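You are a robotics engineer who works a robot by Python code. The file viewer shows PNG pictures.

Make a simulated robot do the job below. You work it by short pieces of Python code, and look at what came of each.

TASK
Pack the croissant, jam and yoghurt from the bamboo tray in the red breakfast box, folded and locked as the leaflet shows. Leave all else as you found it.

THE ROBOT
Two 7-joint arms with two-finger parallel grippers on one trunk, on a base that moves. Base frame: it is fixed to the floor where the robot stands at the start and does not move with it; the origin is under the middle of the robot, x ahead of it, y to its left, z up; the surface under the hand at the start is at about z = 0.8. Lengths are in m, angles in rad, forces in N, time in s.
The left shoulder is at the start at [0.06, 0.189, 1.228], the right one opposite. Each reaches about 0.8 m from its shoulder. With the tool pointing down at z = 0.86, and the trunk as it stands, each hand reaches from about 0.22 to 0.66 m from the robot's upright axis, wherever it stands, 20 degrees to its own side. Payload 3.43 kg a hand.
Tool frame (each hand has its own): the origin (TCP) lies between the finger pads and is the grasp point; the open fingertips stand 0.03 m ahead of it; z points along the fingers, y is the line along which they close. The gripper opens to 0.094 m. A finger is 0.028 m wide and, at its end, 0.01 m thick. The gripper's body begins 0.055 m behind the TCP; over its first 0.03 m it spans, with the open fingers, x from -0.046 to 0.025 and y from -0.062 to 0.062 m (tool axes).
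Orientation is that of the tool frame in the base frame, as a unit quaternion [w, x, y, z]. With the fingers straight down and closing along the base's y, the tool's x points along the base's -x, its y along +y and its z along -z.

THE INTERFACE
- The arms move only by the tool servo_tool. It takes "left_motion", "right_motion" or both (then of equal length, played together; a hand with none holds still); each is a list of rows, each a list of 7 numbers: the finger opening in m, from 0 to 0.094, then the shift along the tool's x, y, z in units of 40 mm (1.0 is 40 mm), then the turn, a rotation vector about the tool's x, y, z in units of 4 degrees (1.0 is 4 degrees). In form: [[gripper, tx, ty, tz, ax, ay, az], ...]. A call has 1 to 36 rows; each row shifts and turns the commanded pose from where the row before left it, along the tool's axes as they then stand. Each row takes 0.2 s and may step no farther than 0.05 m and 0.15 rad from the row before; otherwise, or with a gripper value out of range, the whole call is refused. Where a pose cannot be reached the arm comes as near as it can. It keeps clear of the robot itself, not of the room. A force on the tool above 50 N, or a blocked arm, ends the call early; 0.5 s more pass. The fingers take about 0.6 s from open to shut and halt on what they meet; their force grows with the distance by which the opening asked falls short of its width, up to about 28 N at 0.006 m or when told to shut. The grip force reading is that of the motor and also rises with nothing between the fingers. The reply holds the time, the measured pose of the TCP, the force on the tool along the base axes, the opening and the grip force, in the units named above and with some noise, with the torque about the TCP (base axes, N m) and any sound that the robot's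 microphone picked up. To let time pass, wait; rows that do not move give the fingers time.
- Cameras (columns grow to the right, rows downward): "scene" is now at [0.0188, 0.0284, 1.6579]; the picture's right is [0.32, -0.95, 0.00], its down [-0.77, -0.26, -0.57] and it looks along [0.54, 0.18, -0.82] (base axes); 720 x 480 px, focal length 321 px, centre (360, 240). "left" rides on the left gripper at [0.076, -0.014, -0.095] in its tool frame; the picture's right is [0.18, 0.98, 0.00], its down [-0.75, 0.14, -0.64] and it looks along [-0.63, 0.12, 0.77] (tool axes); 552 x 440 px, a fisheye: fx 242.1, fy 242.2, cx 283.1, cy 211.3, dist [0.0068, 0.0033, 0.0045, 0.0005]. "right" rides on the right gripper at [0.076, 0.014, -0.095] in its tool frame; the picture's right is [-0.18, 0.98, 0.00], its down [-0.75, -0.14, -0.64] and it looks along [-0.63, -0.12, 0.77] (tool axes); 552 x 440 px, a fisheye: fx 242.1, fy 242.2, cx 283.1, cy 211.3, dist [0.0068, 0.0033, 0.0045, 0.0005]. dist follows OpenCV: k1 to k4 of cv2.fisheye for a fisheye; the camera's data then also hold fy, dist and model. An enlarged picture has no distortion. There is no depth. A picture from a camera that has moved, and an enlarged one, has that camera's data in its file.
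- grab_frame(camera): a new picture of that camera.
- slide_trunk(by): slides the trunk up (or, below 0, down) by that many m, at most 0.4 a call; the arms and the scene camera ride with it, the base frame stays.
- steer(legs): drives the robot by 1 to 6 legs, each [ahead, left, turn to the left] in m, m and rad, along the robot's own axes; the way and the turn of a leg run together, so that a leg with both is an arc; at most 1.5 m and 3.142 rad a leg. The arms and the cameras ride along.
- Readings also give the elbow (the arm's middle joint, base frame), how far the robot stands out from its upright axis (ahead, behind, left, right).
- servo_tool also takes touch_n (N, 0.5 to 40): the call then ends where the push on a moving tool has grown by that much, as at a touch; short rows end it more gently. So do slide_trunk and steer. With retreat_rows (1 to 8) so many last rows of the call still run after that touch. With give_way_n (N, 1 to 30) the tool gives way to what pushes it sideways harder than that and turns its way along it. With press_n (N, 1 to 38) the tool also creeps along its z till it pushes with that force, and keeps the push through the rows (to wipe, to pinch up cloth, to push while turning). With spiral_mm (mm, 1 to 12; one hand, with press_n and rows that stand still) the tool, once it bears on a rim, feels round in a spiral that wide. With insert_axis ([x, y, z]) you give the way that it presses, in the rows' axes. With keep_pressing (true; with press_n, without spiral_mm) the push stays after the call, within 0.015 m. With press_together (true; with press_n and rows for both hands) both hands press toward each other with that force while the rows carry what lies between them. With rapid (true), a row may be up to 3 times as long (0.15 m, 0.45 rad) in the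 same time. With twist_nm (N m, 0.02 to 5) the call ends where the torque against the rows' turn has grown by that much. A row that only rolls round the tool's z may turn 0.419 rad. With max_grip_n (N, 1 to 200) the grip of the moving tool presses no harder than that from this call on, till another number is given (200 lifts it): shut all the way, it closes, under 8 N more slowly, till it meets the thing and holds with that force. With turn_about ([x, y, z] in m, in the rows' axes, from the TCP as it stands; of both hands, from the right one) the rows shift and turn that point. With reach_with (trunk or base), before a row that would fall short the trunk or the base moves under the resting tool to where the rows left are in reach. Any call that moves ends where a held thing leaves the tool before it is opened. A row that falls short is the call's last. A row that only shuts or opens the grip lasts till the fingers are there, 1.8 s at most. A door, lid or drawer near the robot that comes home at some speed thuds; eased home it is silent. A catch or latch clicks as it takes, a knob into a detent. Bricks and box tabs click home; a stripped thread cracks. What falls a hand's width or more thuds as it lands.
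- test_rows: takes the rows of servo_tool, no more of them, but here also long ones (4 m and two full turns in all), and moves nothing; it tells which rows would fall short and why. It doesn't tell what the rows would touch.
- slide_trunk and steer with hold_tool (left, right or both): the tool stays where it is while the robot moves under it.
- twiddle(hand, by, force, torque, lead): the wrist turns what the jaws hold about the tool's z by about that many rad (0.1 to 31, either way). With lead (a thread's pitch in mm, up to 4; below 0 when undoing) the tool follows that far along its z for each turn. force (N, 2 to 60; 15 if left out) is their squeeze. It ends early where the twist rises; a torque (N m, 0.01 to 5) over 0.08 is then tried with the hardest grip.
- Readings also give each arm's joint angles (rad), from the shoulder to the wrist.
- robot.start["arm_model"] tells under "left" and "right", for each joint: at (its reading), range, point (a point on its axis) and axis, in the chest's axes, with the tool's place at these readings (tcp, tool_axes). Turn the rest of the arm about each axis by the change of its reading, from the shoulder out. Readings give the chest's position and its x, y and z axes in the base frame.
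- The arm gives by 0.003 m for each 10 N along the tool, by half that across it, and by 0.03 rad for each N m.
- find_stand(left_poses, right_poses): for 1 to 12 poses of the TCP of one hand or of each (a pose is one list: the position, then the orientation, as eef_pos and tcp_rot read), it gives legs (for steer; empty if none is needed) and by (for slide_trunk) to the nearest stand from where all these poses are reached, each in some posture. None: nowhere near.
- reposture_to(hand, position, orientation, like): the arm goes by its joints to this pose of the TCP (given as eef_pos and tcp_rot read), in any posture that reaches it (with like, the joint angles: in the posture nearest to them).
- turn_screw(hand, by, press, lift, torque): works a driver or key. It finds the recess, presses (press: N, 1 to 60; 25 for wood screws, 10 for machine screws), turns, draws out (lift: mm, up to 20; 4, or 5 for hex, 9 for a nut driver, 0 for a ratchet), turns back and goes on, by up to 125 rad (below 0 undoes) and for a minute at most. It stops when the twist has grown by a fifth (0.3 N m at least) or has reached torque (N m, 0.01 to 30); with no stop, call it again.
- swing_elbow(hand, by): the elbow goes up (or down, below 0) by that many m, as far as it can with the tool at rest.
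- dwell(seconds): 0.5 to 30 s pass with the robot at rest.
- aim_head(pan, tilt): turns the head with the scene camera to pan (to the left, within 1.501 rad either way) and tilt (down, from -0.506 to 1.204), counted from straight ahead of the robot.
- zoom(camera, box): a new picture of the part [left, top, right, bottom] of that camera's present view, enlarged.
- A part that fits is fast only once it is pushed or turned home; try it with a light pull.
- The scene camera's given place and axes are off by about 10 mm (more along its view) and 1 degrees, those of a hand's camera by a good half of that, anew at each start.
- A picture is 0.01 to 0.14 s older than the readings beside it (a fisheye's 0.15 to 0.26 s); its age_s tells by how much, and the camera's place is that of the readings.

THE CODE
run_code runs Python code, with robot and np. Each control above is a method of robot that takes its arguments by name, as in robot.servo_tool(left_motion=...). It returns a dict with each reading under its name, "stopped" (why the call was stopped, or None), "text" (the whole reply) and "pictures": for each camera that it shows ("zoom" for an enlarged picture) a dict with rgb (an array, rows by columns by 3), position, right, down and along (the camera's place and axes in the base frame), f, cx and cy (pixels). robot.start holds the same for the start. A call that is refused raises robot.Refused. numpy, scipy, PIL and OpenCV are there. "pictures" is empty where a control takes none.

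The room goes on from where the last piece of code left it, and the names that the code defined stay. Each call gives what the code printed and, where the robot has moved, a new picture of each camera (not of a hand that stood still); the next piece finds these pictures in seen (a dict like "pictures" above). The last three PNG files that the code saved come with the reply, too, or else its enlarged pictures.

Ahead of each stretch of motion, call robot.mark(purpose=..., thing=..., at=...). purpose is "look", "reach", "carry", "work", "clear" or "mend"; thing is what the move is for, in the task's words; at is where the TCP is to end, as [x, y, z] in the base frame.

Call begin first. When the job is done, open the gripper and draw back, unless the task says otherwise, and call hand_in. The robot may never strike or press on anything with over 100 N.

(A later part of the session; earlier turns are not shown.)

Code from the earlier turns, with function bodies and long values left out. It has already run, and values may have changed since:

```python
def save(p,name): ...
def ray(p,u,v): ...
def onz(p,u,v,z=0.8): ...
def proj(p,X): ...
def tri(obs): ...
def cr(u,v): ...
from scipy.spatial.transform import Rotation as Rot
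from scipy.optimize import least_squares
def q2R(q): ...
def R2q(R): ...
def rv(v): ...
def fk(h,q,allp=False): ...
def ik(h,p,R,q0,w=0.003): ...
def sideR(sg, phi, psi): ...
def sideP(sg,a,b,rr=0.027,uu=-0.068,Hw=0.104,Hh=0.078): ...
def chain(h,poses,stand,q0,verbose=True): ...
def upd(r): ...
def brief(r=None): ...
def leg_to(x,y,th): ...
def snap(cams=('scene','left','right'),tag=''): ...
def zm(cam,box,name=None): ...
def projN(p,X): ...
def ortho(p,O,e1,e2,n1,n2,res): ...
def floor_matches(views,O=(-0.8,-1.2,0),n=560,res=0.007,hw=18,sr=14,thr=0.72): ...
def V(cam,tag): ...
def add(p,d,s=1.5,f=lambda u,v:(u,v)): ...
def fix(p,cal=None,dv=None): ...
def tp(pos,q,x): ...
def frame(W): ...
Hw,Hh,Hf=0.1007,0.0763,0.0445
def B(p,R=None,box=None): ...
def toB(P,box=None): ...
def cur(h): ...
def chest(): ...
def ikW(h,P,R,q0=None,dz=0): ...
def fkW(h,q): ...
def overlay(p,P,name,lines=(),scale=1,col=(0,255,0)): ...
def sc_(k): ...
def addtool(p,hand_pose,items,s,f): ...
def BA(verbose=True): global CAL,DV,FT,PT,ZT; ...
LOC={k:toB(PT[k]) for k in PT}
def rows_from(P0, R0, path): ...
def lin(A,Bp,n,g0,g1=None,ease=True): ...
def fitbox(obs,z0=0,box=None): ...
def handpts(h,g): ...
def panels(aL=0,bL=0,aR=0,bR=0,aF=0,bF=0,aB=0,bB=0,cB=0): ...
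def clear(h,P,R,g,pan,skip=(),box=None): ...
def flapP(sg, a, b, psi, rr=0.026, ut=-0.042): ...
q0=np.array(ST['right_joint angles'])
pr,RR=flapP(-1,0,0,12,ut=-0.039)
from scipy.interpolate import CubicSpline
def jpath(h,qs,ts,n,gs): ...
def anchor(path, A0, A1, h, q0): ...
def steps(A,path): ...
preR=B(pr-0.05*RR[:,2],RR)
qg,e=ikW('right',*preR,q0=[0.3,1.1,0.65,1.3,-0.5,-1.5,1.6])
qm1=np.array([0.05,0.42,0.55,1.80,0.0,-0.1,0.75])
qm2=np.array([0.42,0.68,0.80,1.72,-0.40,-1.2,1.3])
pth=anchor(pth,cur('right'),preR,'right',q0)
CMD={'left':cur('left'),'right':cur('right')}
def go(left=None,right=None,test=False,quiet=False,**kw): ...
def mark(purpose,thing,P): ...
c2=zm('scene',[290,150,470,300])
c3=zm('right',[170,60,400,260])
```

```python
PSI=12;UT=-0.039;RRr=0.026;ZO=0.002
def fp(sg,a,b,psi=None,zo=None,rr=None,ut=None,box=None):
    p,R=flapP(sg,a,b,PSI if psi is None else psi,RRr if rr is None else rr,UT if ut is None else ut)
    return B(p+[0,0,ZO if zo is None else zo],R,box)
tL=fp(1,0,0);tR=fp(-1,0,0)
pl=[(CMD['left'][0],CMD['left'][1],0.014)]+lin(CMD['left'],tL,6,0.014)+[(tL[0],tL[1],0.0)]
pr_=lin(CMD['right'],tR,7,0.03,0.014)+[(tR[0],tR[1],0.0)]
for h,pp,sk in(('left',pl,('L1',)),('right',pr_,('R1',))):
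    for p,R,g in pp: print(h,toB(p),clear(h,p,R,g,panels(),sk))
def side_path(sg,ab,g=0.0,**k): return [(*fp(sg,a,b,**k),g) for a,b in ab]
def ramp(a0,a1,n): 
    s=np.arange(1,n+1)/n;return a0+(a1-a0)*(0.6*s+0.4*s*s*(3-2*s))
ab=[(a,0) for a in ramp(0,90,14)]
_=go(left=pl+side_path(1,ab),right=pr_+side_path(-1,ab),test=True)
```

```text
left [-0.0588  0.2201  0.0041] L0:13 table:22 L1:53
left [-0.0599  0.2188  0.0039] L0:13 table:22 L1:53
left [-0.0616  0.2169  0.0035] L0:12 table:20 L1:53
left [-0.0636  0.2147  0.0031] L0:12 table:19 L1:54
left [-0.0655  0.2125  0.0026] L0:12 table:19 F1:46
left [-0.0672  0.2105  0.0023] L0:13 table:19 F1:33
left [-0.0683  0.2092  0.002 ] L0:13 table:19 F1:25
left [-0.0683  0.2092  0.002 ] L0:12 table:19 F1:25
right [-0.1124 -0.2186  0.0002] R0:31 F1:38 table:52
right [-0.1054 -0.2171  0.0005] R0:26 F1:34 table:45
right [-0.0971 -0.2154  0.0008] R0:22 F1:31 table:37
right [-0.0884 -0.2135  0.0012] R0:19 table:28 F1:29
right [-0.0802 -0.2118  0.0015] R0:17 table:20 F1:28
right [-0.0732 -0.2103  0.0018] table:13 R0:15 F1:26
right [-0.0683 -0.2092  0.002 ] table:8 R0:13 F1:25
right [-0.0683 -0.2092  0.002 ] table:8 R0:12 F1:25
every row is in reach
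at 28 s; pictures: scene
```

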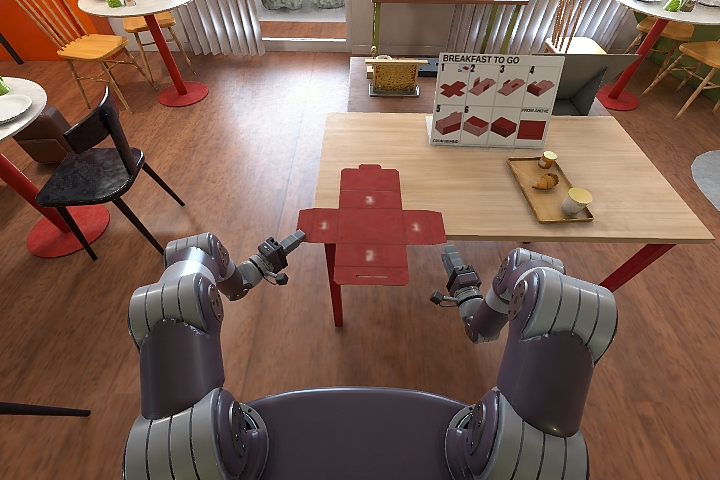

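```python
mark("reach","side flaps of the box",tR[0])
r=go(left=pl,right=pr_,max_grip_n=8)
S8=snap(tag='s8')
c2=zm('scene',[280,150,470,300]);c2['tag']='s8'
overlay(c2,[B(LOC[k]) for k in LOC if k[0] not in '_T*'],'z1.png',scale=1.5)
print(toB(cur('left')[0]),toB(cur('right')[0]))
```

```text
t 30.9 stopped None base [-0.1516, 0.9488, -0.147] chest [-0.1508, 0.9453, 1.1065]
left [0.4464 1.0311 0.8031] [-0.401  0.401 -0.581  0.583] F [0.0, -2.1, -1.3] M [0.02, 0.03, 0.12] w 0.0014 g 10.1 q [0.084, 1.243, 0.66, 1.258, -0.3, -1.592, 1.566]
right [0.3819 0.618  0.8021] [0.485 0.487 0.513 0.514] F [-0.3, 1.8, 0.7] M [-0.02, 0.01, -0.06] w 0.0009 g 27.1 q [0.3, 1.15, 0.881, 1.023, -0.504, -1.496, 1.616]
left err mm [ 0.6 -1.5  0.8] deg [-0.13 -0.09 -0.18]
right err mm [-0.7 -0.9 -0.2] deg [ 0.17  0.06 -0.16]
MSG ["left joints allow a turn about the tool's z of: [4.538, -1.396]", "right joints allow a turn about the tool's z of: [1.396, -4.712]"]
[-0.0675  0.2078  0.0028] [-0.0689 -0.2103  0.0018]
at 31 s; pictures: scene, right, left, z1.png
```

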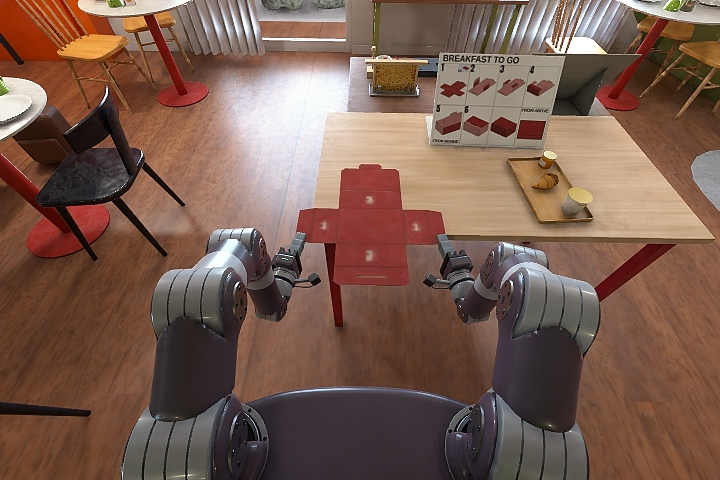

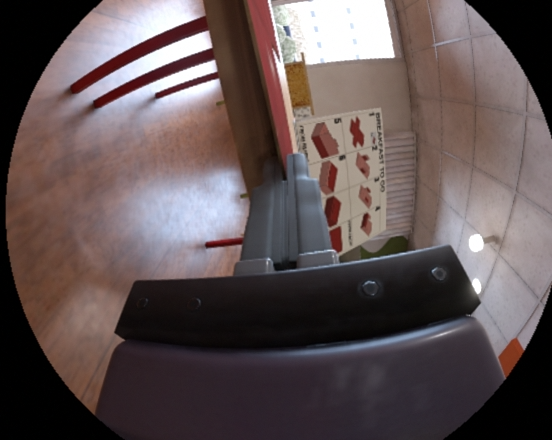

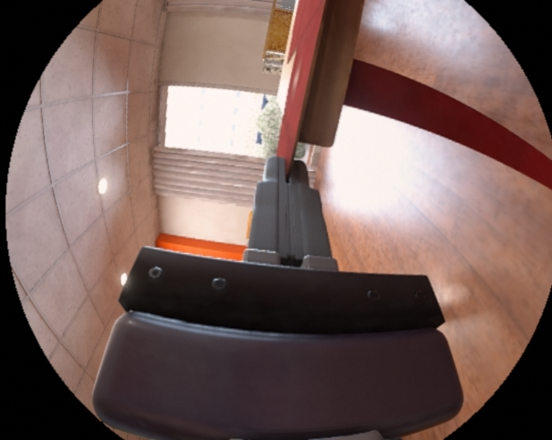

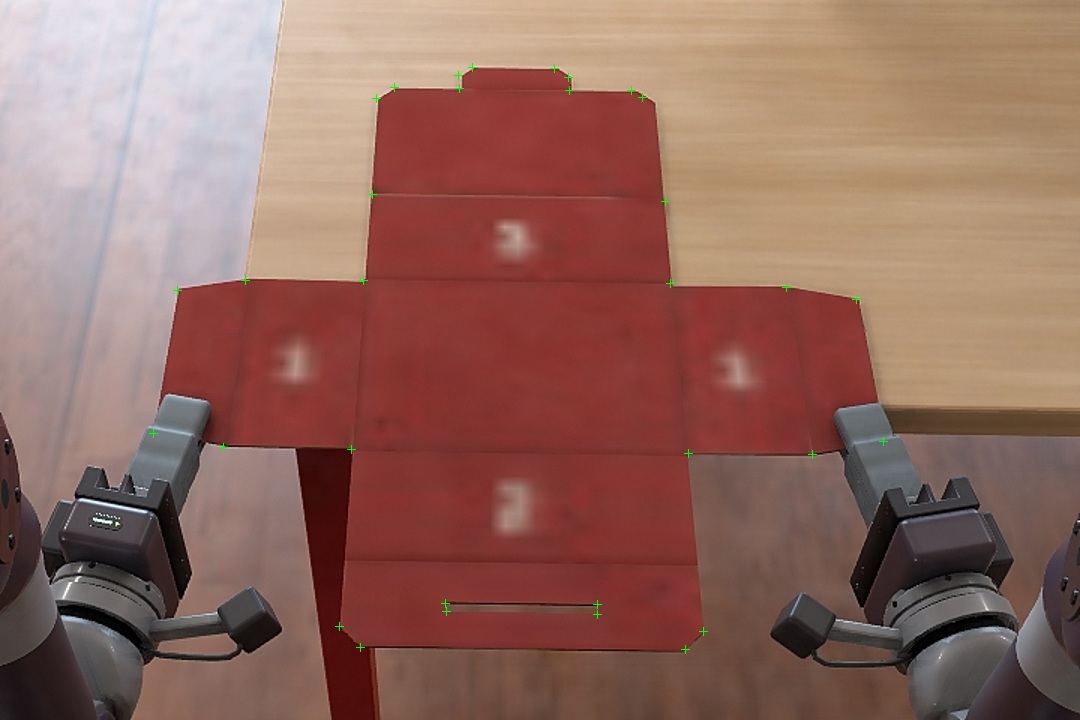

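```python
ZO=0.0015
mark("work","side walls of the box",fp(-1,90,0)[0])
r=go(left=side_path(1,ab),right=side_path(-1,ab),max_grip_n=8)
S9=snap(tag='s9')
def showbox(p,name,scale=1.5,extra=(),**ang):
    L=[]
    for k,(o,d,Ln,w,hw) in panels(**ang).items():
        q=[B(o-w*hw),B(o+w*hw),B(o+d*Ln+w*hw),B(o+d*Ln-w*hw)];L+=q
    overlay(p,L+list(extra),name,scale=scale)
c2=zm('scene',[290,150,470,300]);c2['tag']='s9'
showbox(c2,'z1.png',aL=90,aR=90)
```

```text
t 34.0 stopped None base [-0.1516, 0.9488, -0.147] chest [-0.1514, 0.9471, 1.1135]
left [0.4282 0.924  0.9085] [ 0.629  0.06   0.774 -0.048] F [-0.6, 0.7, -0.6] M [0.0, 0.02, -0.03] w 0.0014 g 10.1 q [-0.375, 0.787, 0.62, 1.618, 0.38, -1.258, -0.045]
right [0.3982 0.7261 0.9116] [ 0.627  0.058  0.775 -0.051] F [-0.4, -0.5, 2.4] M [-0.03, -0.07, -0.13] w 0.0009 g 28.1 q [-0.168, 0.539, 1.028, 1.403, 0.187, -1.196, -0.038]
left err mm [-1.2 -1.3 -1.8] deg [ 0.04 -0.2  -0.12]
right err mm [-0.8 -0.1  1.3] deg [-0.35  0.08 -0.16]
MSG ["left joints allow a turn about the tool's z of: [2.967, -2.967]", "right joints allow a turn about the tool's z of: [2.967, -2.967]"]
at 34 s; pictures: scene, right, left, z1.png
```

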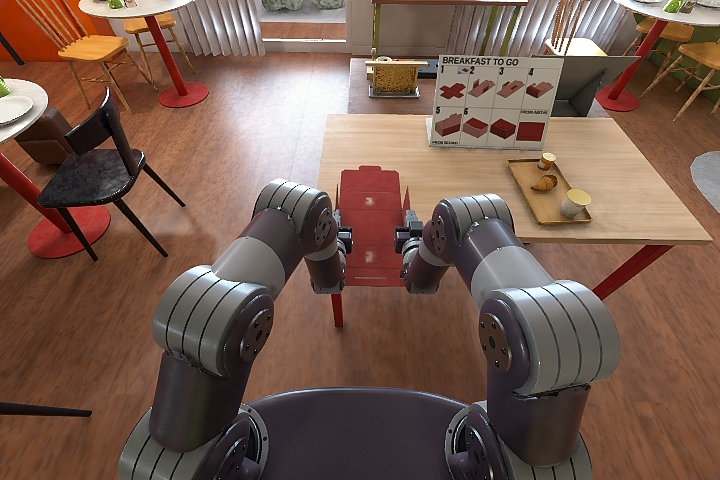

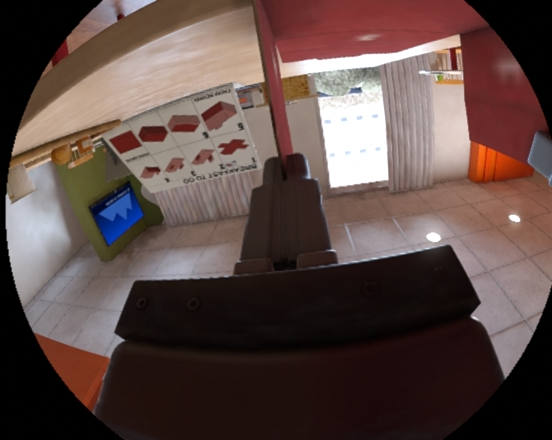

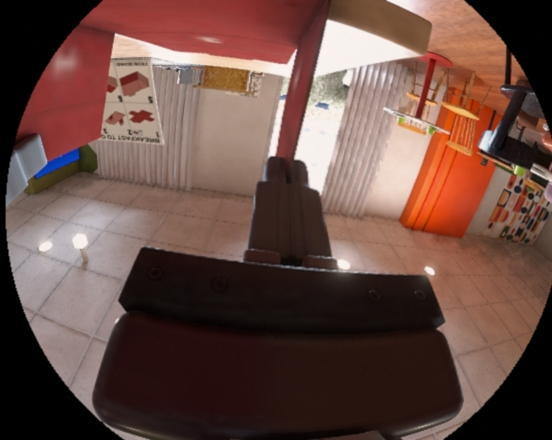

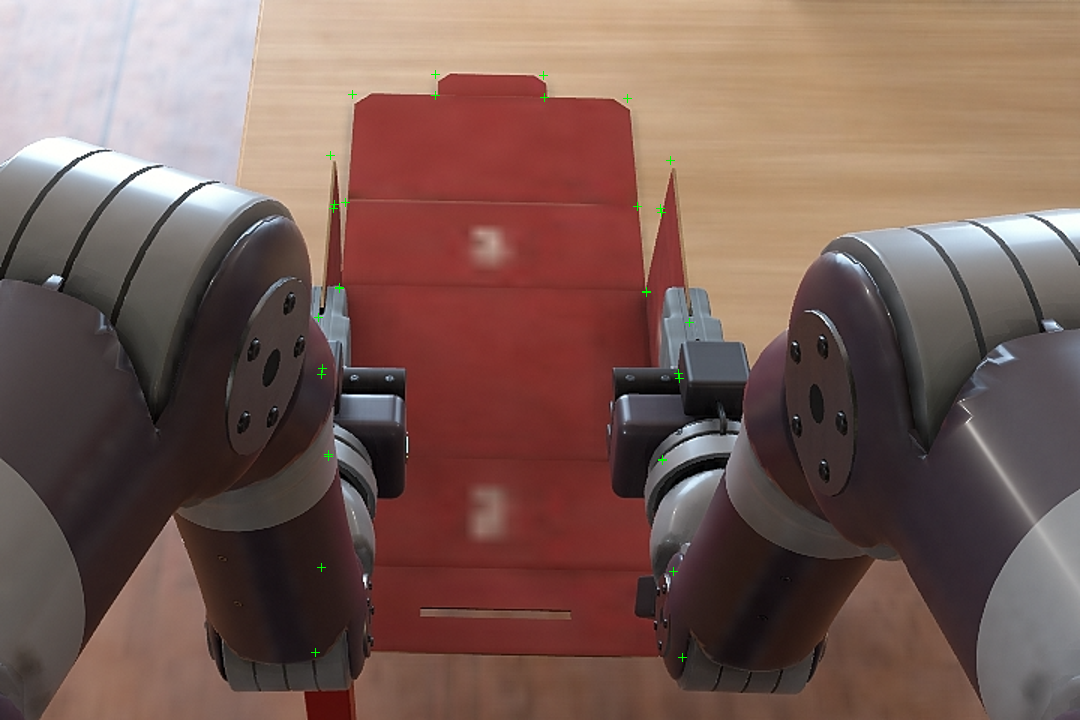

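```python
mark("work","left side wall of the box",CMD['left'][0])
r=go(left=[(*CMD['left'],0.08)])
S10=snap(tag='s10')
c2=zm('scene',[290,150,470,300]);c2['tag']='s10'
showbox(c2,'z1.png',aL=90,aR=90)
```

```text
t 34.8 stopped None base [-0.1516, 0.9488, -0.147] chest [-0.1514, 0.9469, 1.1135]
left [0.4284 0.9238 0.9089] [ 0.628  0.061  0.775 -0.048] F [0.6, 0.9, 0.7] M [0.01, 0.02, 0.02] w 0.0803 g 0.2 q [-0.375, 0.785, 0.62, 1.62, 0.38, -1.258, -0.047]
right [0.3971 0.7249 0.9108] [ 0.628  0.059  0.774 -0.049] F [0.1, -0.5, 1.6] M [0.0, -0.08, -0.06] w 0.0009 g 27.6 q [-0.166, 0.539, 1.03, 1.403, 0.182, -1.197, -0.033]
left err mm [-1.  -1.5 -1.4] deg [ 0.12 -0.05 -0.21]
MSG ["left joints allow a turn about the tool's z of: [2.967, -2.967]"]
at 35 s; pictures: scene, left, z1.png
```

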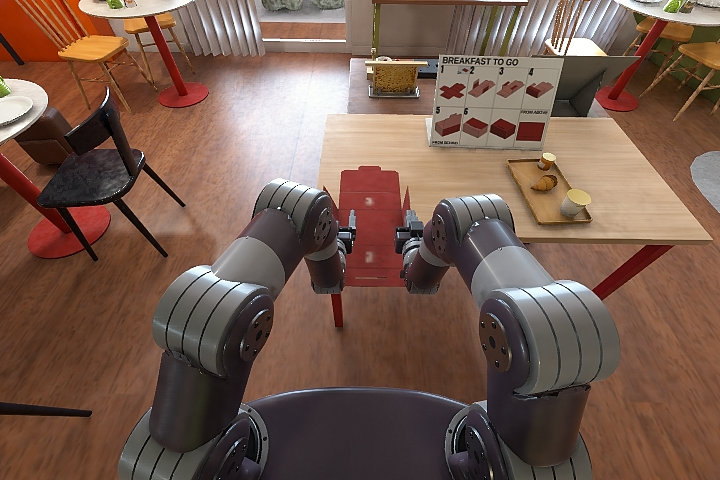

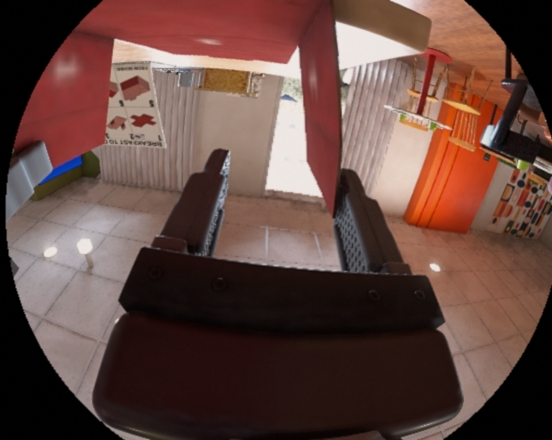

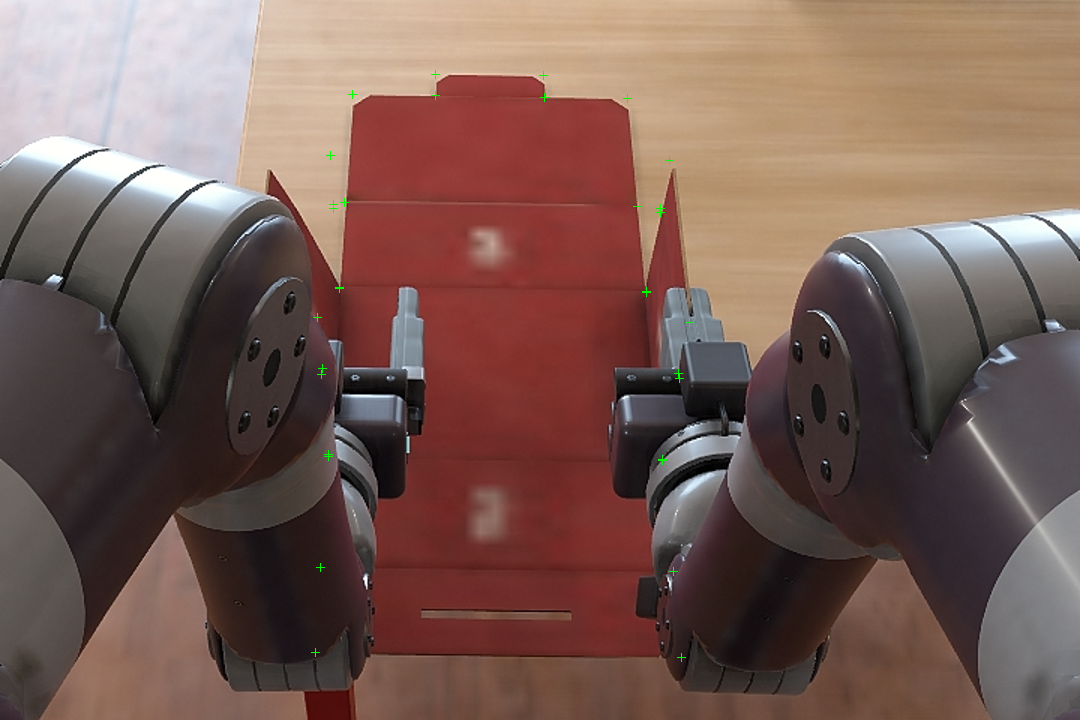

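```python
c3=zm('left',[280,130,390,260],'z1.png');c3['tag']='s10'
def fitang(obs,fn,x0):
    s=least_squares(lambda x:np.concatenate([(projN(fix(p),B(X))-[u,v]) for (p,u,v),X in zip(obs,fn(x))]),x0);print(s.x,np.round(s.fun,1));return s.x
def tipc(sg,a,b,u,rr=0.0435): return sideP(sg,a,b,rr,u,Hw,Hh)
fitang([(c2,*sc_(1.5)(268,170))],lambda x:[tipc(1,x[0],0,0.0575)],[75.])
fitang([(S10['left'],334.5,216),(S10['left'],307,166)],lambda x:[tipc(1,x[0],0,-0.0585),tipc(1,x[0],0,0.0575)],[75.])
print(toB(cur('left')[0]))
```

```text
[72.0732] [-0.1 -0.3]
[75.0064] [-0.7  1.5  1.1 -5. ]
[-0.0691  0.0991  0.1086]
at 35 s; pictures: z1.png
```

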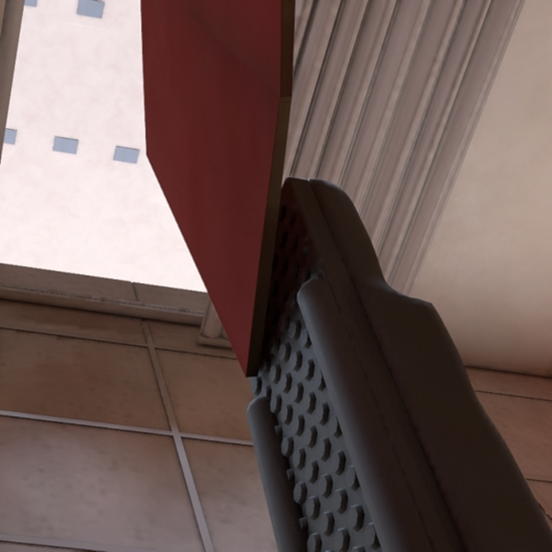

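```python
up=[(a,0) for a in ramp(90,115,5)]+[(115,0)]
dn=[(a,0) for a in ramp(115,90,5)]
pl=[(*CMD['left'],0.0)]+side_path(1,up)+[(*fp(1,a,b),g) for (a,b),g in zip(dn,[0,0.01,0.03,0.05,0.07])]
t=go(left=pl,test=True)
if 'every row' in t['text']:
    mark("work","left side wall of the box",CMD['left'][0])
    r=go(left=pl)
    S11=snap(tag='s11')
    c2=zm('scene',[290,150,470,300]);c2['tag']='s11'
    showbox(c2,'z1.png',aL=90,aR=90)
```

```text
every row is in reach
t 42.5 stopped None base [-0.1516, 0.9488, -0.147] chest [-0.1513, 0.9469, 1.1135]
left [0.4281 0.9247 0.91  ] [ 0.625  0.059  0.777 -0.049] F [0.0, -0.9, 0.7] M [-0.01, 0.01, -0.01] w 0.0699 g 0.0 q [-0.374, 0.775, 0.632, 1.613, 0.38, -1.244, -0.044]
right [0.3972 0.725  0.9108] [ 0.629  0.058  0.774 -0.048] F [0.4, -0.5, 0.9] M [-0.03, -0.05, 0.0] w 0.0009 g 27.1 q [-0.166, 0.539, 1.03, 1.403, 0.18, -1.197, -0.033]
left err mm [-1.3 -0.6 -0.3] deg [-0.08  0.38 -0.11]
MSG ["left joints allow a turn about the tool's z of: [2.967, -2.967]"]
at 43 s; pictures: scene, left, z1.png
```

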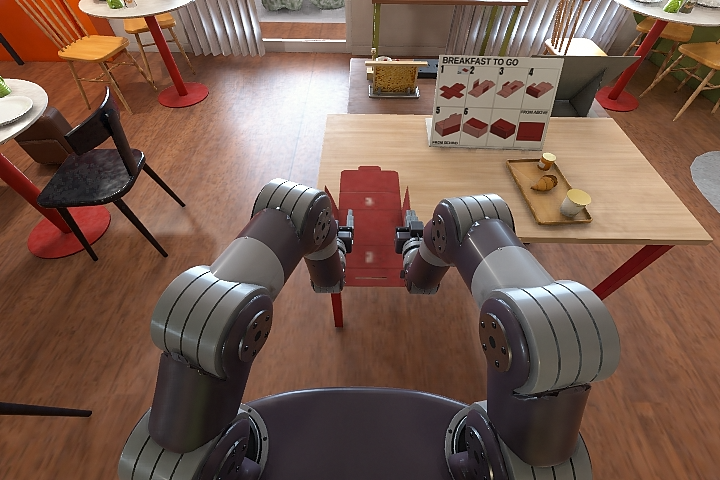

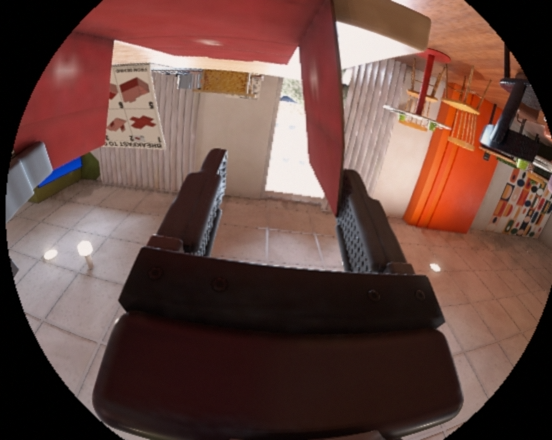

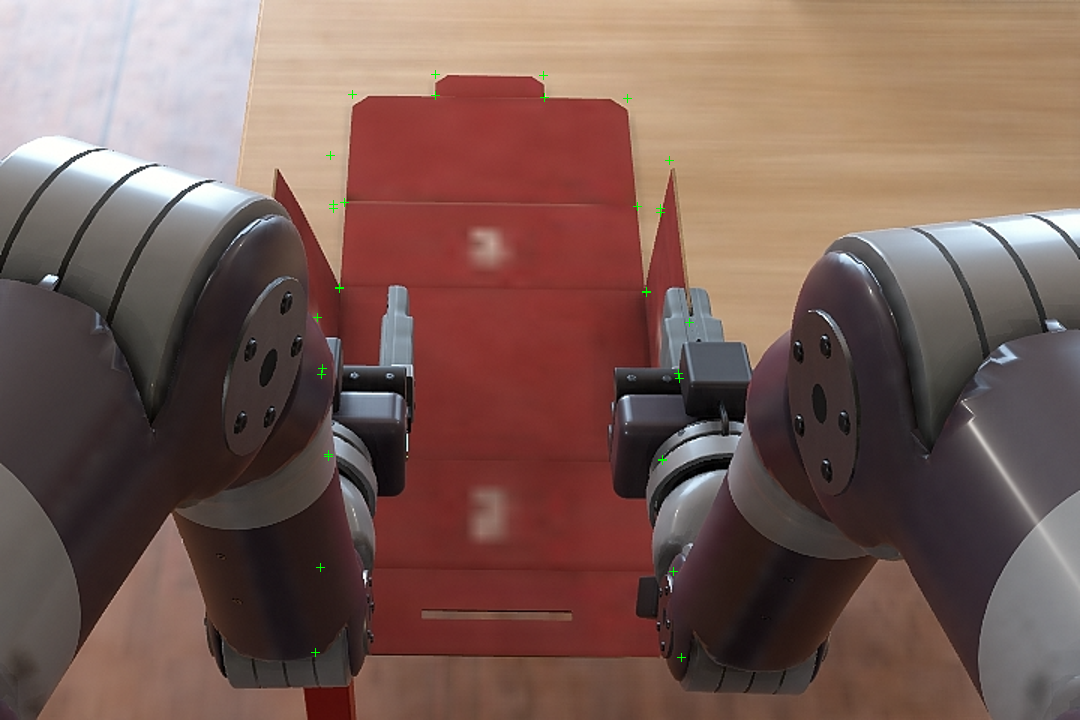

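```python
c3=zm('left',[280,130,390,260],'z1.png');c3['tag']='s11'
fitang([(c2,*sc_(1.5)(276,169))],lambda x:[tipc(1,x[0],0,0.0575)],[75.])
print(r['text'])
```

```text
[74.4556] [-0.1 -0.7]
t: 42.5
left_eef_pos: [0.4281, 0.9247, 0.91]
left_tcp_rot: [0.625, 0.059, 0.777, -0.049]
left_contact_force: [0.0, -0.9, 0.7]
left_moment: [-0.01, 0.01, -0.01]
left_width: 0.0699
left_grip_force: 0.0
left_joint angles: [-0.374, 0.775, 0.632, 1.613, 0.38, -1.244, -0.044]
left_elbow: [0.171, 0.9895, 1.2162]
right_eef_pos: [0.3972, 0.725, 0.9108]
right_tcp_rot: [0.629, 0.058, 0.774, -0.048]
right_contact_force: [0.4, -0.5, 0.9]
right_moment: [-0.03, -0.05, 0.0]
right_width: 0.0009
right_grip_force: 27.1
right_joint angles: [-0.166, 0.539, 1.03, 1.403, 0.18, -1.197, -0.033]
right_elbow: [0.1182, 0.7541, 1.2183]
left joints allow a turn about the tool's z of: [2.967, -2.967]
trunk travel left (down, up): [-0.682, 0.308]
robot x, y, heading: [-0.1516, 0.9488, -0.147]
stands out: [0.612, 0.255, 0.274, 0.264]
chest position: [-0.1513, 0.9469, 1.1135]
chest axes: [[0.9891, -0.1472, -0.0019], [0.1472, 0.9891, 0.0002], [0.0018, -0.0005, 1.0]]
head pan, tilt: [-0.002, 0.899]
at 43 s; pictures: z1.png
```

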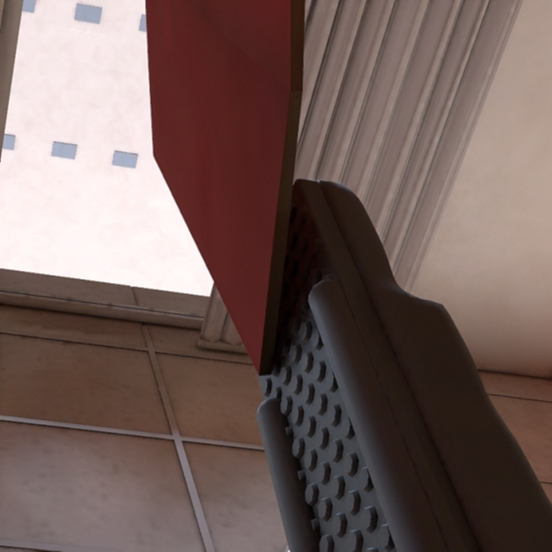

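```python
pl=[(*fp(1,a,0),0.07) for a in ramp(90,62,5)]
mark("look","left side wall of the box",pl[-1][0])
r=go(left=pl)
S12=snap(tag='s12')
c2=zm('scene',[280,150,460,300]);c2['tag']='s12'
showbox(c2,'z1.png',aL=62,aR=90)
```

```text
t 44.0 stopped None base [-0.1516, 0.9488, -0.147] chest [-0.1513, 0.9471, 1.1135]
left [0.4375 0.9748 0.8973] [ 0.593 -0.093  0.764 -0.235] F [-0.7, 0.5, 0.5] M [0.01, -0.02, -0.03] w 0.0699 g 0.1 q [-0.161, 0.785, 0.703, 1.602, 0.052, -1.337, 0.496]
right [0.3972 0.7252 0.9108] [ 0.629  0.058  0.774 -0.048] F [-0.4, 0.1, 1.9] M [0.0, -0.06, -0.03] w 0.0009 g 27.8 q [-0.166, 0.539, 1.03, 1.403, 0.18, -1.197, -0.033]
left err mm [ 0.4 -0.9 -0.3] deg [ 0.    0.12 -0.28]
MSG ["left joints allow a turn about the tool's z of: [3.491, -2.443]"]
at 44 s; pictures: scene, left, z1.png
```

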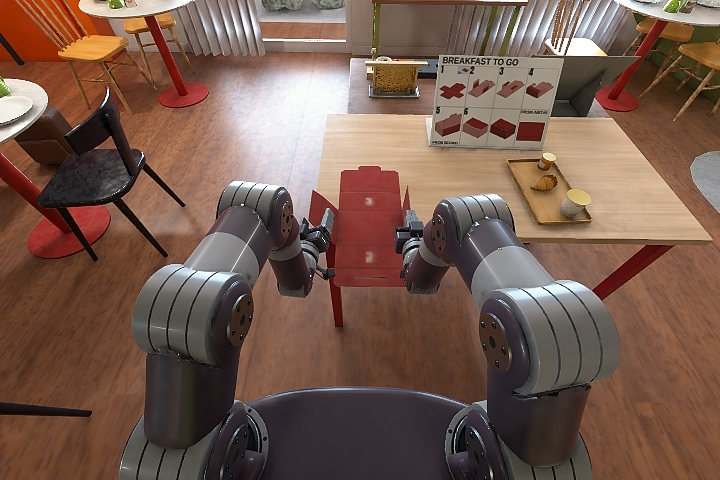

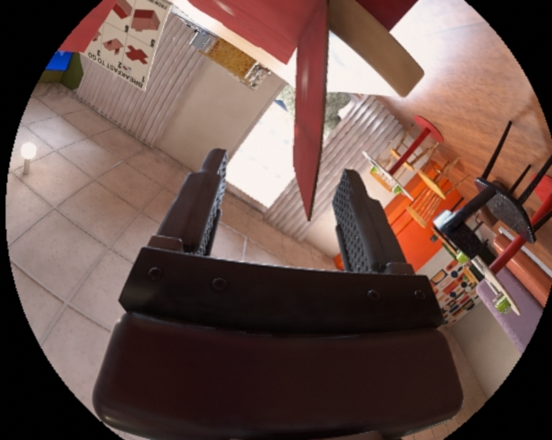

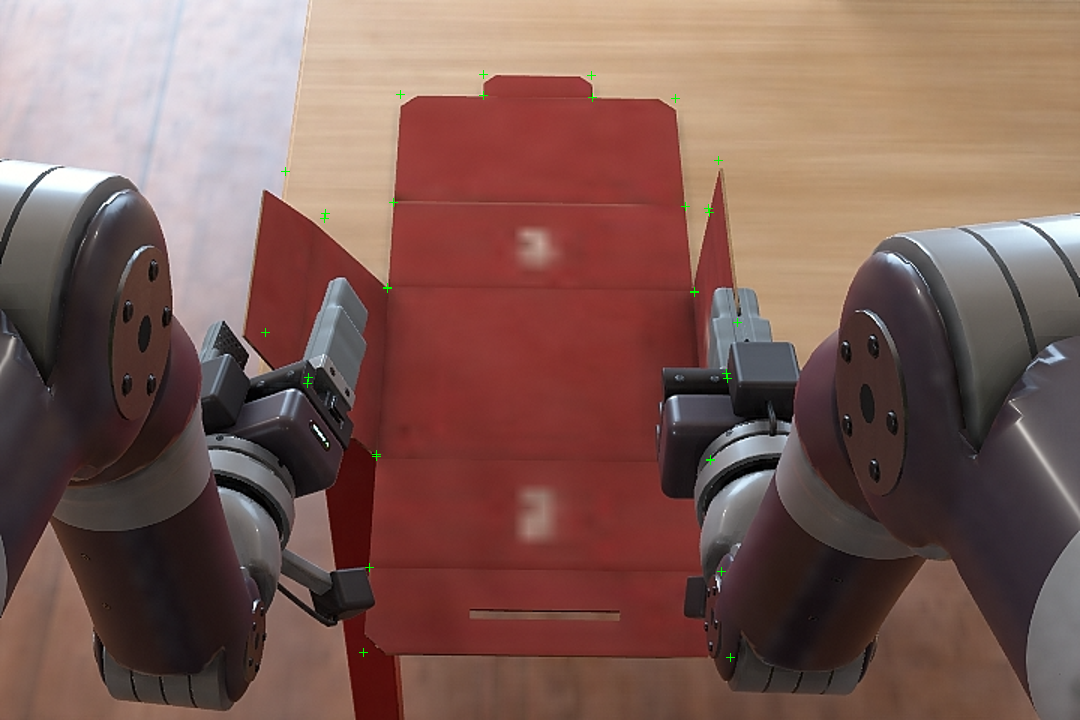

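```python
f15=sc_(1.5)
for k,X in {'lidcR':[0.249,-0.1007,0.0005],'lidendR':[0.2605,-0.089,0.0005],'lidendL':[0.2605,0.089,0.0005],'lidcL':[0.249,0.1007,0.0005]}.items(): LOC[k]=np.array(X)
BOX=fitbox([(c2,*f15(388,287),LOC['bBL']),(c2,*f15(694,292),LOC['bBR']),(c2,*f15(401,106),LOC['lidcL']),(c2,*f15(677,110),LOC['lidcR']),(c2,*f15(387,655),LOC['lipendL']),(c2,*f15(470,611),LOC['slot1']),(c2,*f15(619,612),LOC['slot2'])])
fitang([(c2,*f15(263,191)),(c2,*f15(245,341))],lambda x:[tipc(1,x[0],0,0.0575),tipc(1,x[0],0,-0.0585)],[55.])
fitang([(S12['left'],309,220.5),(S12['left'],293.5,163)],lambda x:[tipc(1,x[0],0,-0.0585),tipc(1,x[0],0,0.0575)],[55.])
print(toB(cur('left')[0]),toB(cur('right')[0]),toB(CMD['right'][0]),toB(fp(-1,90,0)[0]))
for a in (90,120,140,150,155):
    P,R=fp(1,a,0,rr=0.034);print(a,toB(P),clear('left',P,R,0.002,panels(aL=a,aR=35),('L1',)))
def gap(PL,RL_,gl,PR,RR_,gr):
    A=PL+handpts('left',gl)[0]@RL_.T;Bq=PR+handpts('right',gr)[0]@RR_.T
    return np.sqrt(((A[:,None]-Bq[None])**2).sum(2)).min()
for aR in (30,40,50): print(aR,gap(*fp(1,155,0,rr=0.034),0.002,*fp(-1,aR,0),0.002))
```

```text
fit [-0.0013  0.    ] -0.07636471374900783 res mm [ 0.3  1.1  0.1  0.1 -0.6 -0.4  0.2 -0.4 -1.3 -0.4 -0.  -0.2  1.   0.4]
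[54.1543] [ 0.2 -0.  -1.6 -2.7]
[53.9382] [ 0.1 -0.2 -0.1 -0.7]
[-0.0667  0.1509  0.097 ] [-0.0685 -0.1019  0.1105] [-0.0669 -0.1006  0.11  ] [-0.0683 -0.1007  0.11  ]
90 [-0.0683  0.1007  0.118 ] L0:22 F1:34 F0:44
120 [-0.0683  0.0424  0.1024] F1:14 L0:22 F0:31
140 [-0.0683  0.0114  0.0764] F1:1 L0:21 F0:25
150 [-0.0683 -0.0002  0.0598] F1:0 F0:10 L0:21
155 [-0.0683 -0.0049  0.0508] F0:0 F1:1 L0:21
30 0.021962829577677725
40 0.016541028457226586
50 0.012097487467192442
at 44 s; pictures: none, as the robot has not moved
```

```python
def tst(aR,aL,rr,psi):
    L1=fp(1,54,0,rr=rr,psi=psi)
    pl=lin(CMD['left'],L1,3,0.02)+[(*fp(1,a,0,rr=rr,psi=psi),0.0) for a in ramp(54,aL,16)]
    pr_=[(*fp(-1,a,0),0.0) for a in ramp(90,aR,11)]
    print(aR,aL,rr,psi,'gap',round(gap(*pl[-1],*pr_[-1]),3),clear('left',*pl[-1],panels(aL=aL,aR=aR),('L1',)),steps(CMD['left'],pl))
    go(left=pl,right=pr_,test=True)
for a in [(40,150,0.026,12),(30,155,0.026,12),(30,155,0.034,12),(30,160,0.026,5)]: tst(*a)
```

```text
40 150 0.026 12 gap 0.024 F1:2 F0:6 L0:13 [0.0136 0.1253]
every row is in reach
30 155 0.026 12 gap 0.029 F1:0 F0:2 L0:13 [0.0143 0.1319]
every row is in reach
30 155 0.034 12 gap 0.022 F0:0 F1:1 L0:21 [0.0154 0.1319]
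every row is in reach
30 160 0.026 5 gap 0.049 F1:1 F0:1 L0:13 [0.0145 0.1384]
every row is in reach
at 44 s; pictures: scene
```

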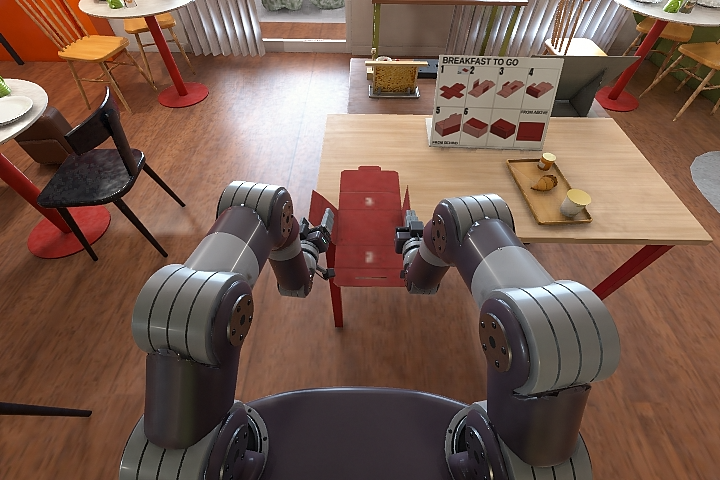

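```python
RRr=0.033
L1=fp(1,54,0)
pl=lin(CMD['left'],L1,3,0.05,0.014)+[(*L1,0.0)]
pr_=[(*CMD['right'],0.0)]*4+[(*fp(-1,a,0,rr=rr),g) for a,g,rr in zip(ramp(90,40,8),np.linspace(0.012,0.07,8),np.linspace(0.026,0.033,8))]
mark("work","side walls of the box",pr_[-1][0])
r=go(left=pl,right=pr_,max_grip_n=200)
S13=snap(tag='s13')
c2=zm('scene',[290,150,470,300]);c2['tag']='s13'
showbox(c2,'z1.png',aL=54,aR=40)
```

```text
t 47.5 stopped None base [-0.1516, 0.9488, -0.147] chest [-0.1511, 0.9467, 1.1135]
left [0.4378 0.9916 0.8956] [ 0.578 -0.136  0.752 -0.285] F [0.6, -0.5, -1.0] M [-0.01, 0.03, 0.0] w 0.0009 g 27.7 q [-0.098, 0.794, 0.719, 1.597, -0.037, -1.372, 0.637]
right [0.3833 0.6373 0.8764] [0.594 0.321 0.682 0.281] F [0.2, -0.5, 0.6] M [0.0, 0.0, 0.04] w 0.0702 g 0.0 q [0.215, 0.721, 1.03, 1.274, -0.374, -1.326, 0.925]
left err mm [-0.8 -0.9  0.4] deg [ 0.11  0.01 -0.13]
right err mm [-0.7 -1.6  0.4] deg [-0.1   0.16 -0.36]
MSG ["left joints allow a turn about the tool's z of: [3.491, -2.269]", "right joints allow a turn about the tool's z of: [2.094, -4.014]"]
at 47 s; pictures: scene, right, left, z1.png
```

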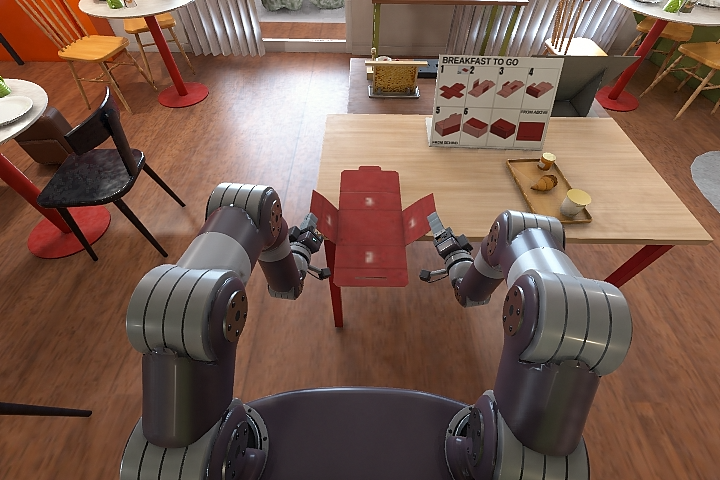

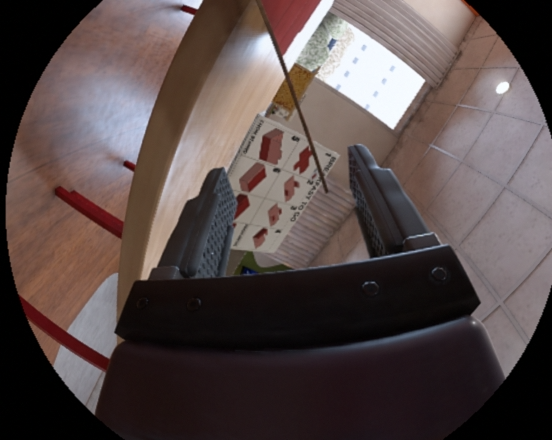

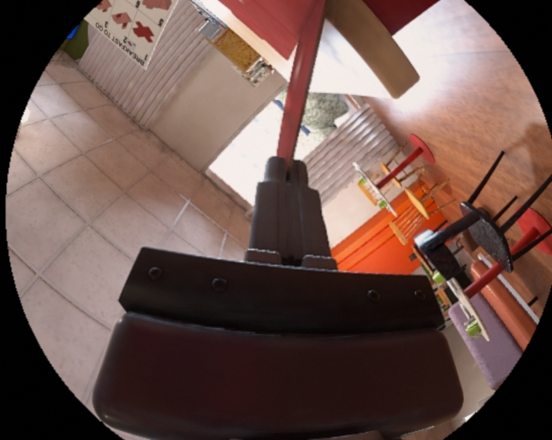

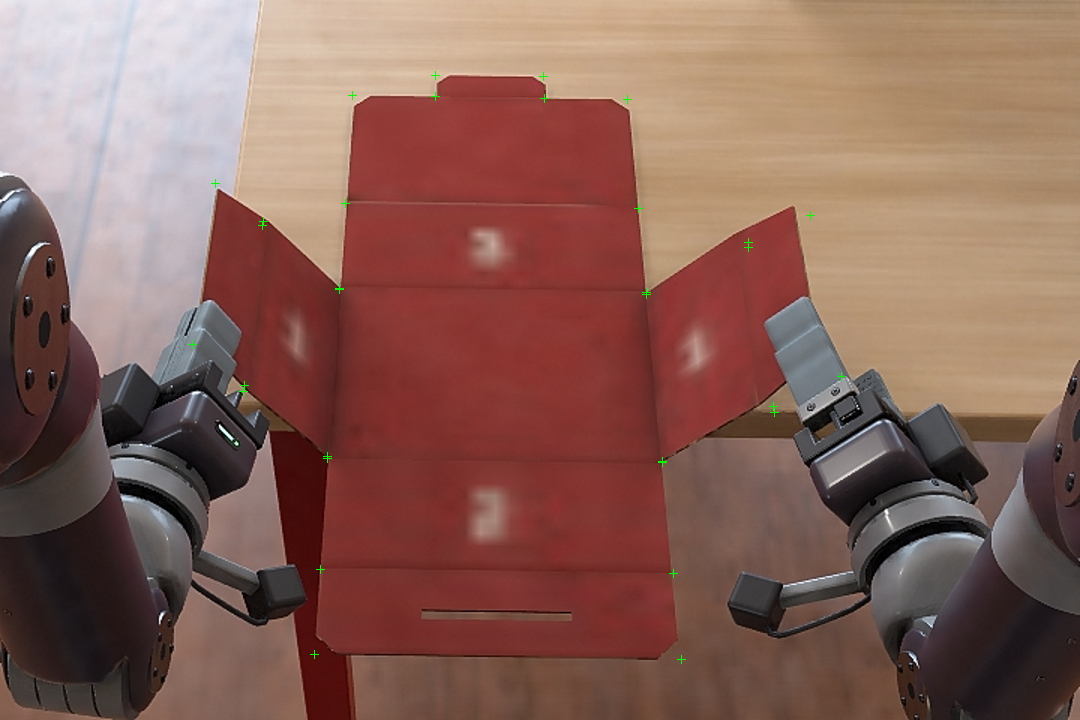

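```python
xr=fitang([(c2,*f15(794,207))],lambda x:[tipc(-1,x[0],0,0.0575)],[45.])
fitang([(S13['right'],327.5,192)],lambda x:[tipc(-1,x[0],0,-0.0585)],[45.])
R1=fp(-1,48,0)
pr_=lin(CMD['right'],R1,2,0.04,0.014)+[(*R1,0.0)]+[(*fp(-1,a,0),0.0) for a in ramp(48,28,8)]
pl=[(*CMD['left'],0.0)]*3+[(*fp(1,a,0),0.0) for a in ramp(54,152,16)]
print(gap(*pl[-1],*pr_[-1]))
t=go(left=pl,right=pr_,test=True)
if 'every row' in t['text']:
    mark("work","left side wall of the box",pl[-1][0])
    r=go(left=pl,right=pr_,max_grip_n=12)
    S14=snap(tag='s14')
    c2=zm('scene',[290,150,470,300]);c2['tag']='s14'
    showbox(c2,'z1.png',aL=152,aR=28)
```

```text
[49.3077] [ 0.1 -0.2]
[49.7237] [-0.  -0.2]
0.03042811533617742
every row is in reach
t 54.7 stopped None base [-0.1516, 0.9488, -0.147] chest [-0.1517, 0.9454, 1.1118]
left [0.412  0.8239 0.8536] [0.566 0.376 0.64  0.358] F [0.5, 1.5, 1.0] M [0.06, -0.04, 0.02] w 0.0009 g 28.5 q [-0.696, 1.197, 0.428, 1.248, 0.916, -1.302, -1.306]
right [0.3819 0.6233 0.8552] [0.57  0.375 0.638 0.357] F [0.2, -1.5, 1.7] M [0.03, 0.0, -0.06] w 0.0012 g 24.1 q [0.267, 0.846, 1.0, 1.189, -0.449, -1.379, 1.134]
left err mm [-0.7 -0.7 -2.4] deg [ 0.22  0.29 -0.01]
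right err mm [-0.1 -2.2 -0.8] deg [-0.01 -0.13 -0.25]
MSG ["left joints allow a turn about the tool's z of: [1.745, -4.363]", "right joints allow a turn about the tool's z of: [1.92, -4.189]"]
at 55 s; pictures: scene, right, left, z1.png
```

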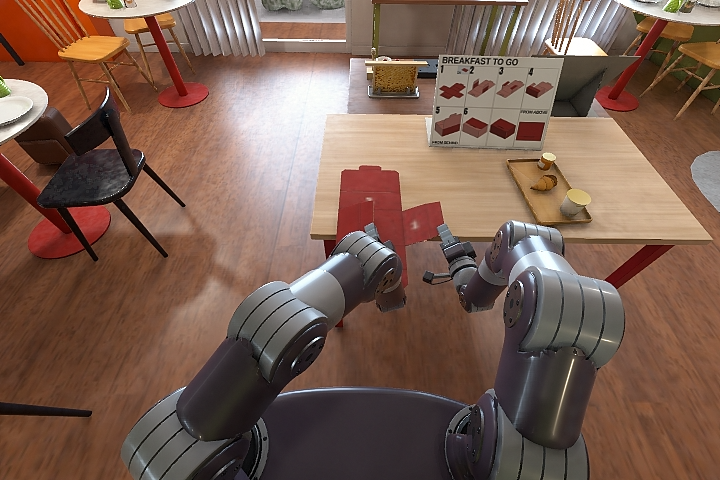

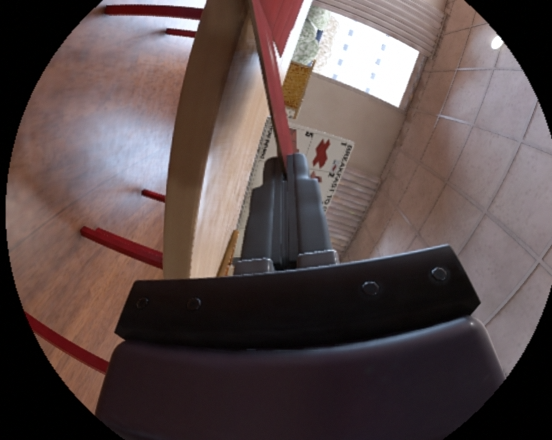

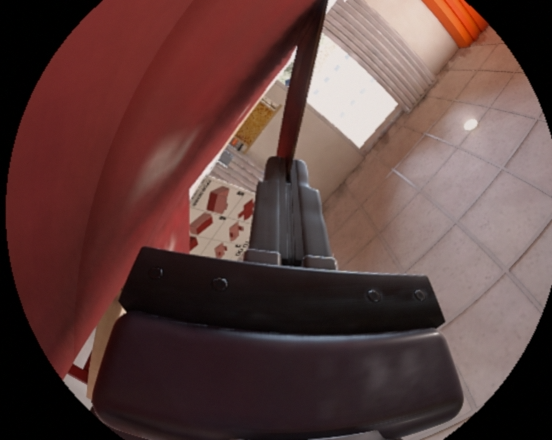

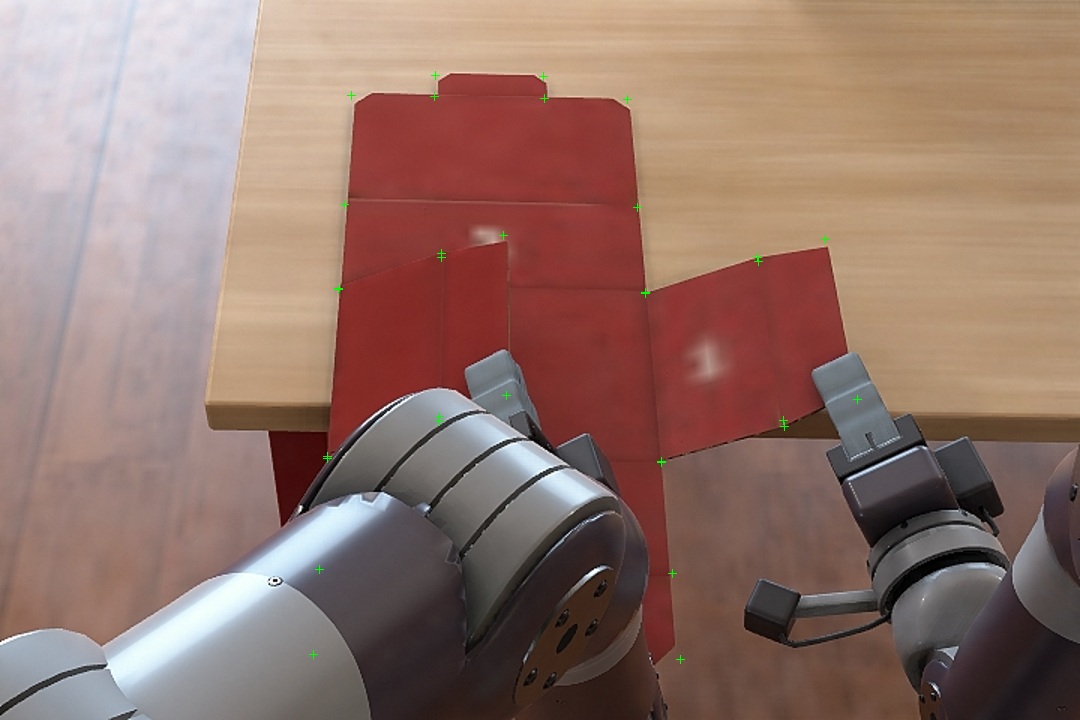

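```python
r=upd(robot.dwell(seconds=4));brief()
angs=ramp(152,82,11)
pl=[(*fp(1,a,0),g) for a,g in zip(angs,[0]*6+[0.012,0.03,0.05,0.07,0.07])]
mark("work","left side wall of the box",pl[-1][0])
r=go(left=pl)
S15=snap(tag='s15')
c2=zm('scene',[290,150,470,300]);c2['tag']='s15'
showbox(c2,'z1.png',aL=82,aR=28)
```

```text
t 58.7 stopped None base [-0.1516, 0.9488, -0.147] chest [-0.1517, 0.9454, 1.1118]
left [0.412  0.8239 0.8538] [0.567 0.374 0.641 0.358] F [0.1, 1.4, -0.2] M [0.06, -0.03, 0.02] w 0.0009 g 28.3 q [-0.695, 1.196, 0.428, 1.248, 0.915, -1.3, -1.304]
right [0.3818 0.6233 0.8551] [0.57  0.375 0.638 0.357] F [0.1, -1.6, 1.5] M [0.05, 0.03, -0.04] w 0.0012 g 24.4 q [0.267, 0.846, 1.0, 1.189, -0.449, -1.379, 1.134]
t 61.2 stopped None base [-0.1516, 0.9488, -0.147] chest [-0.1515, 0.9462, 1.1137]
left [0.4296 0.94   0.9173] [ 0.621  0.017  0.777 -0.103] F [-0.7, -0.2, 0.7] M [0.03, 0.01, 0.0] w 0.0696 g 0.0 q [-0.311, 0.709, 0.703, 1.613, 0.279, -1.251, 0.11]
right [0.3815 0.6252 0.8561] [0.57  0.374 0.638 0.357] F [0.7, 0.5, 0.5] M [-0.02, -0.05, -0.01] w 0.0012 g 23.9 q [0.269, 0.846, 1.0, 1.189, -0.452, -1.381, 1.136]
left err mm [-1.1 -1.3  1.1] deg [ 0.03  0.1  -0.21]
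MSG ["left joints allow a turn about the tool's z of: [3.142, -2.793]"]
at 61 s; pictures: scene, left, z1.png
```

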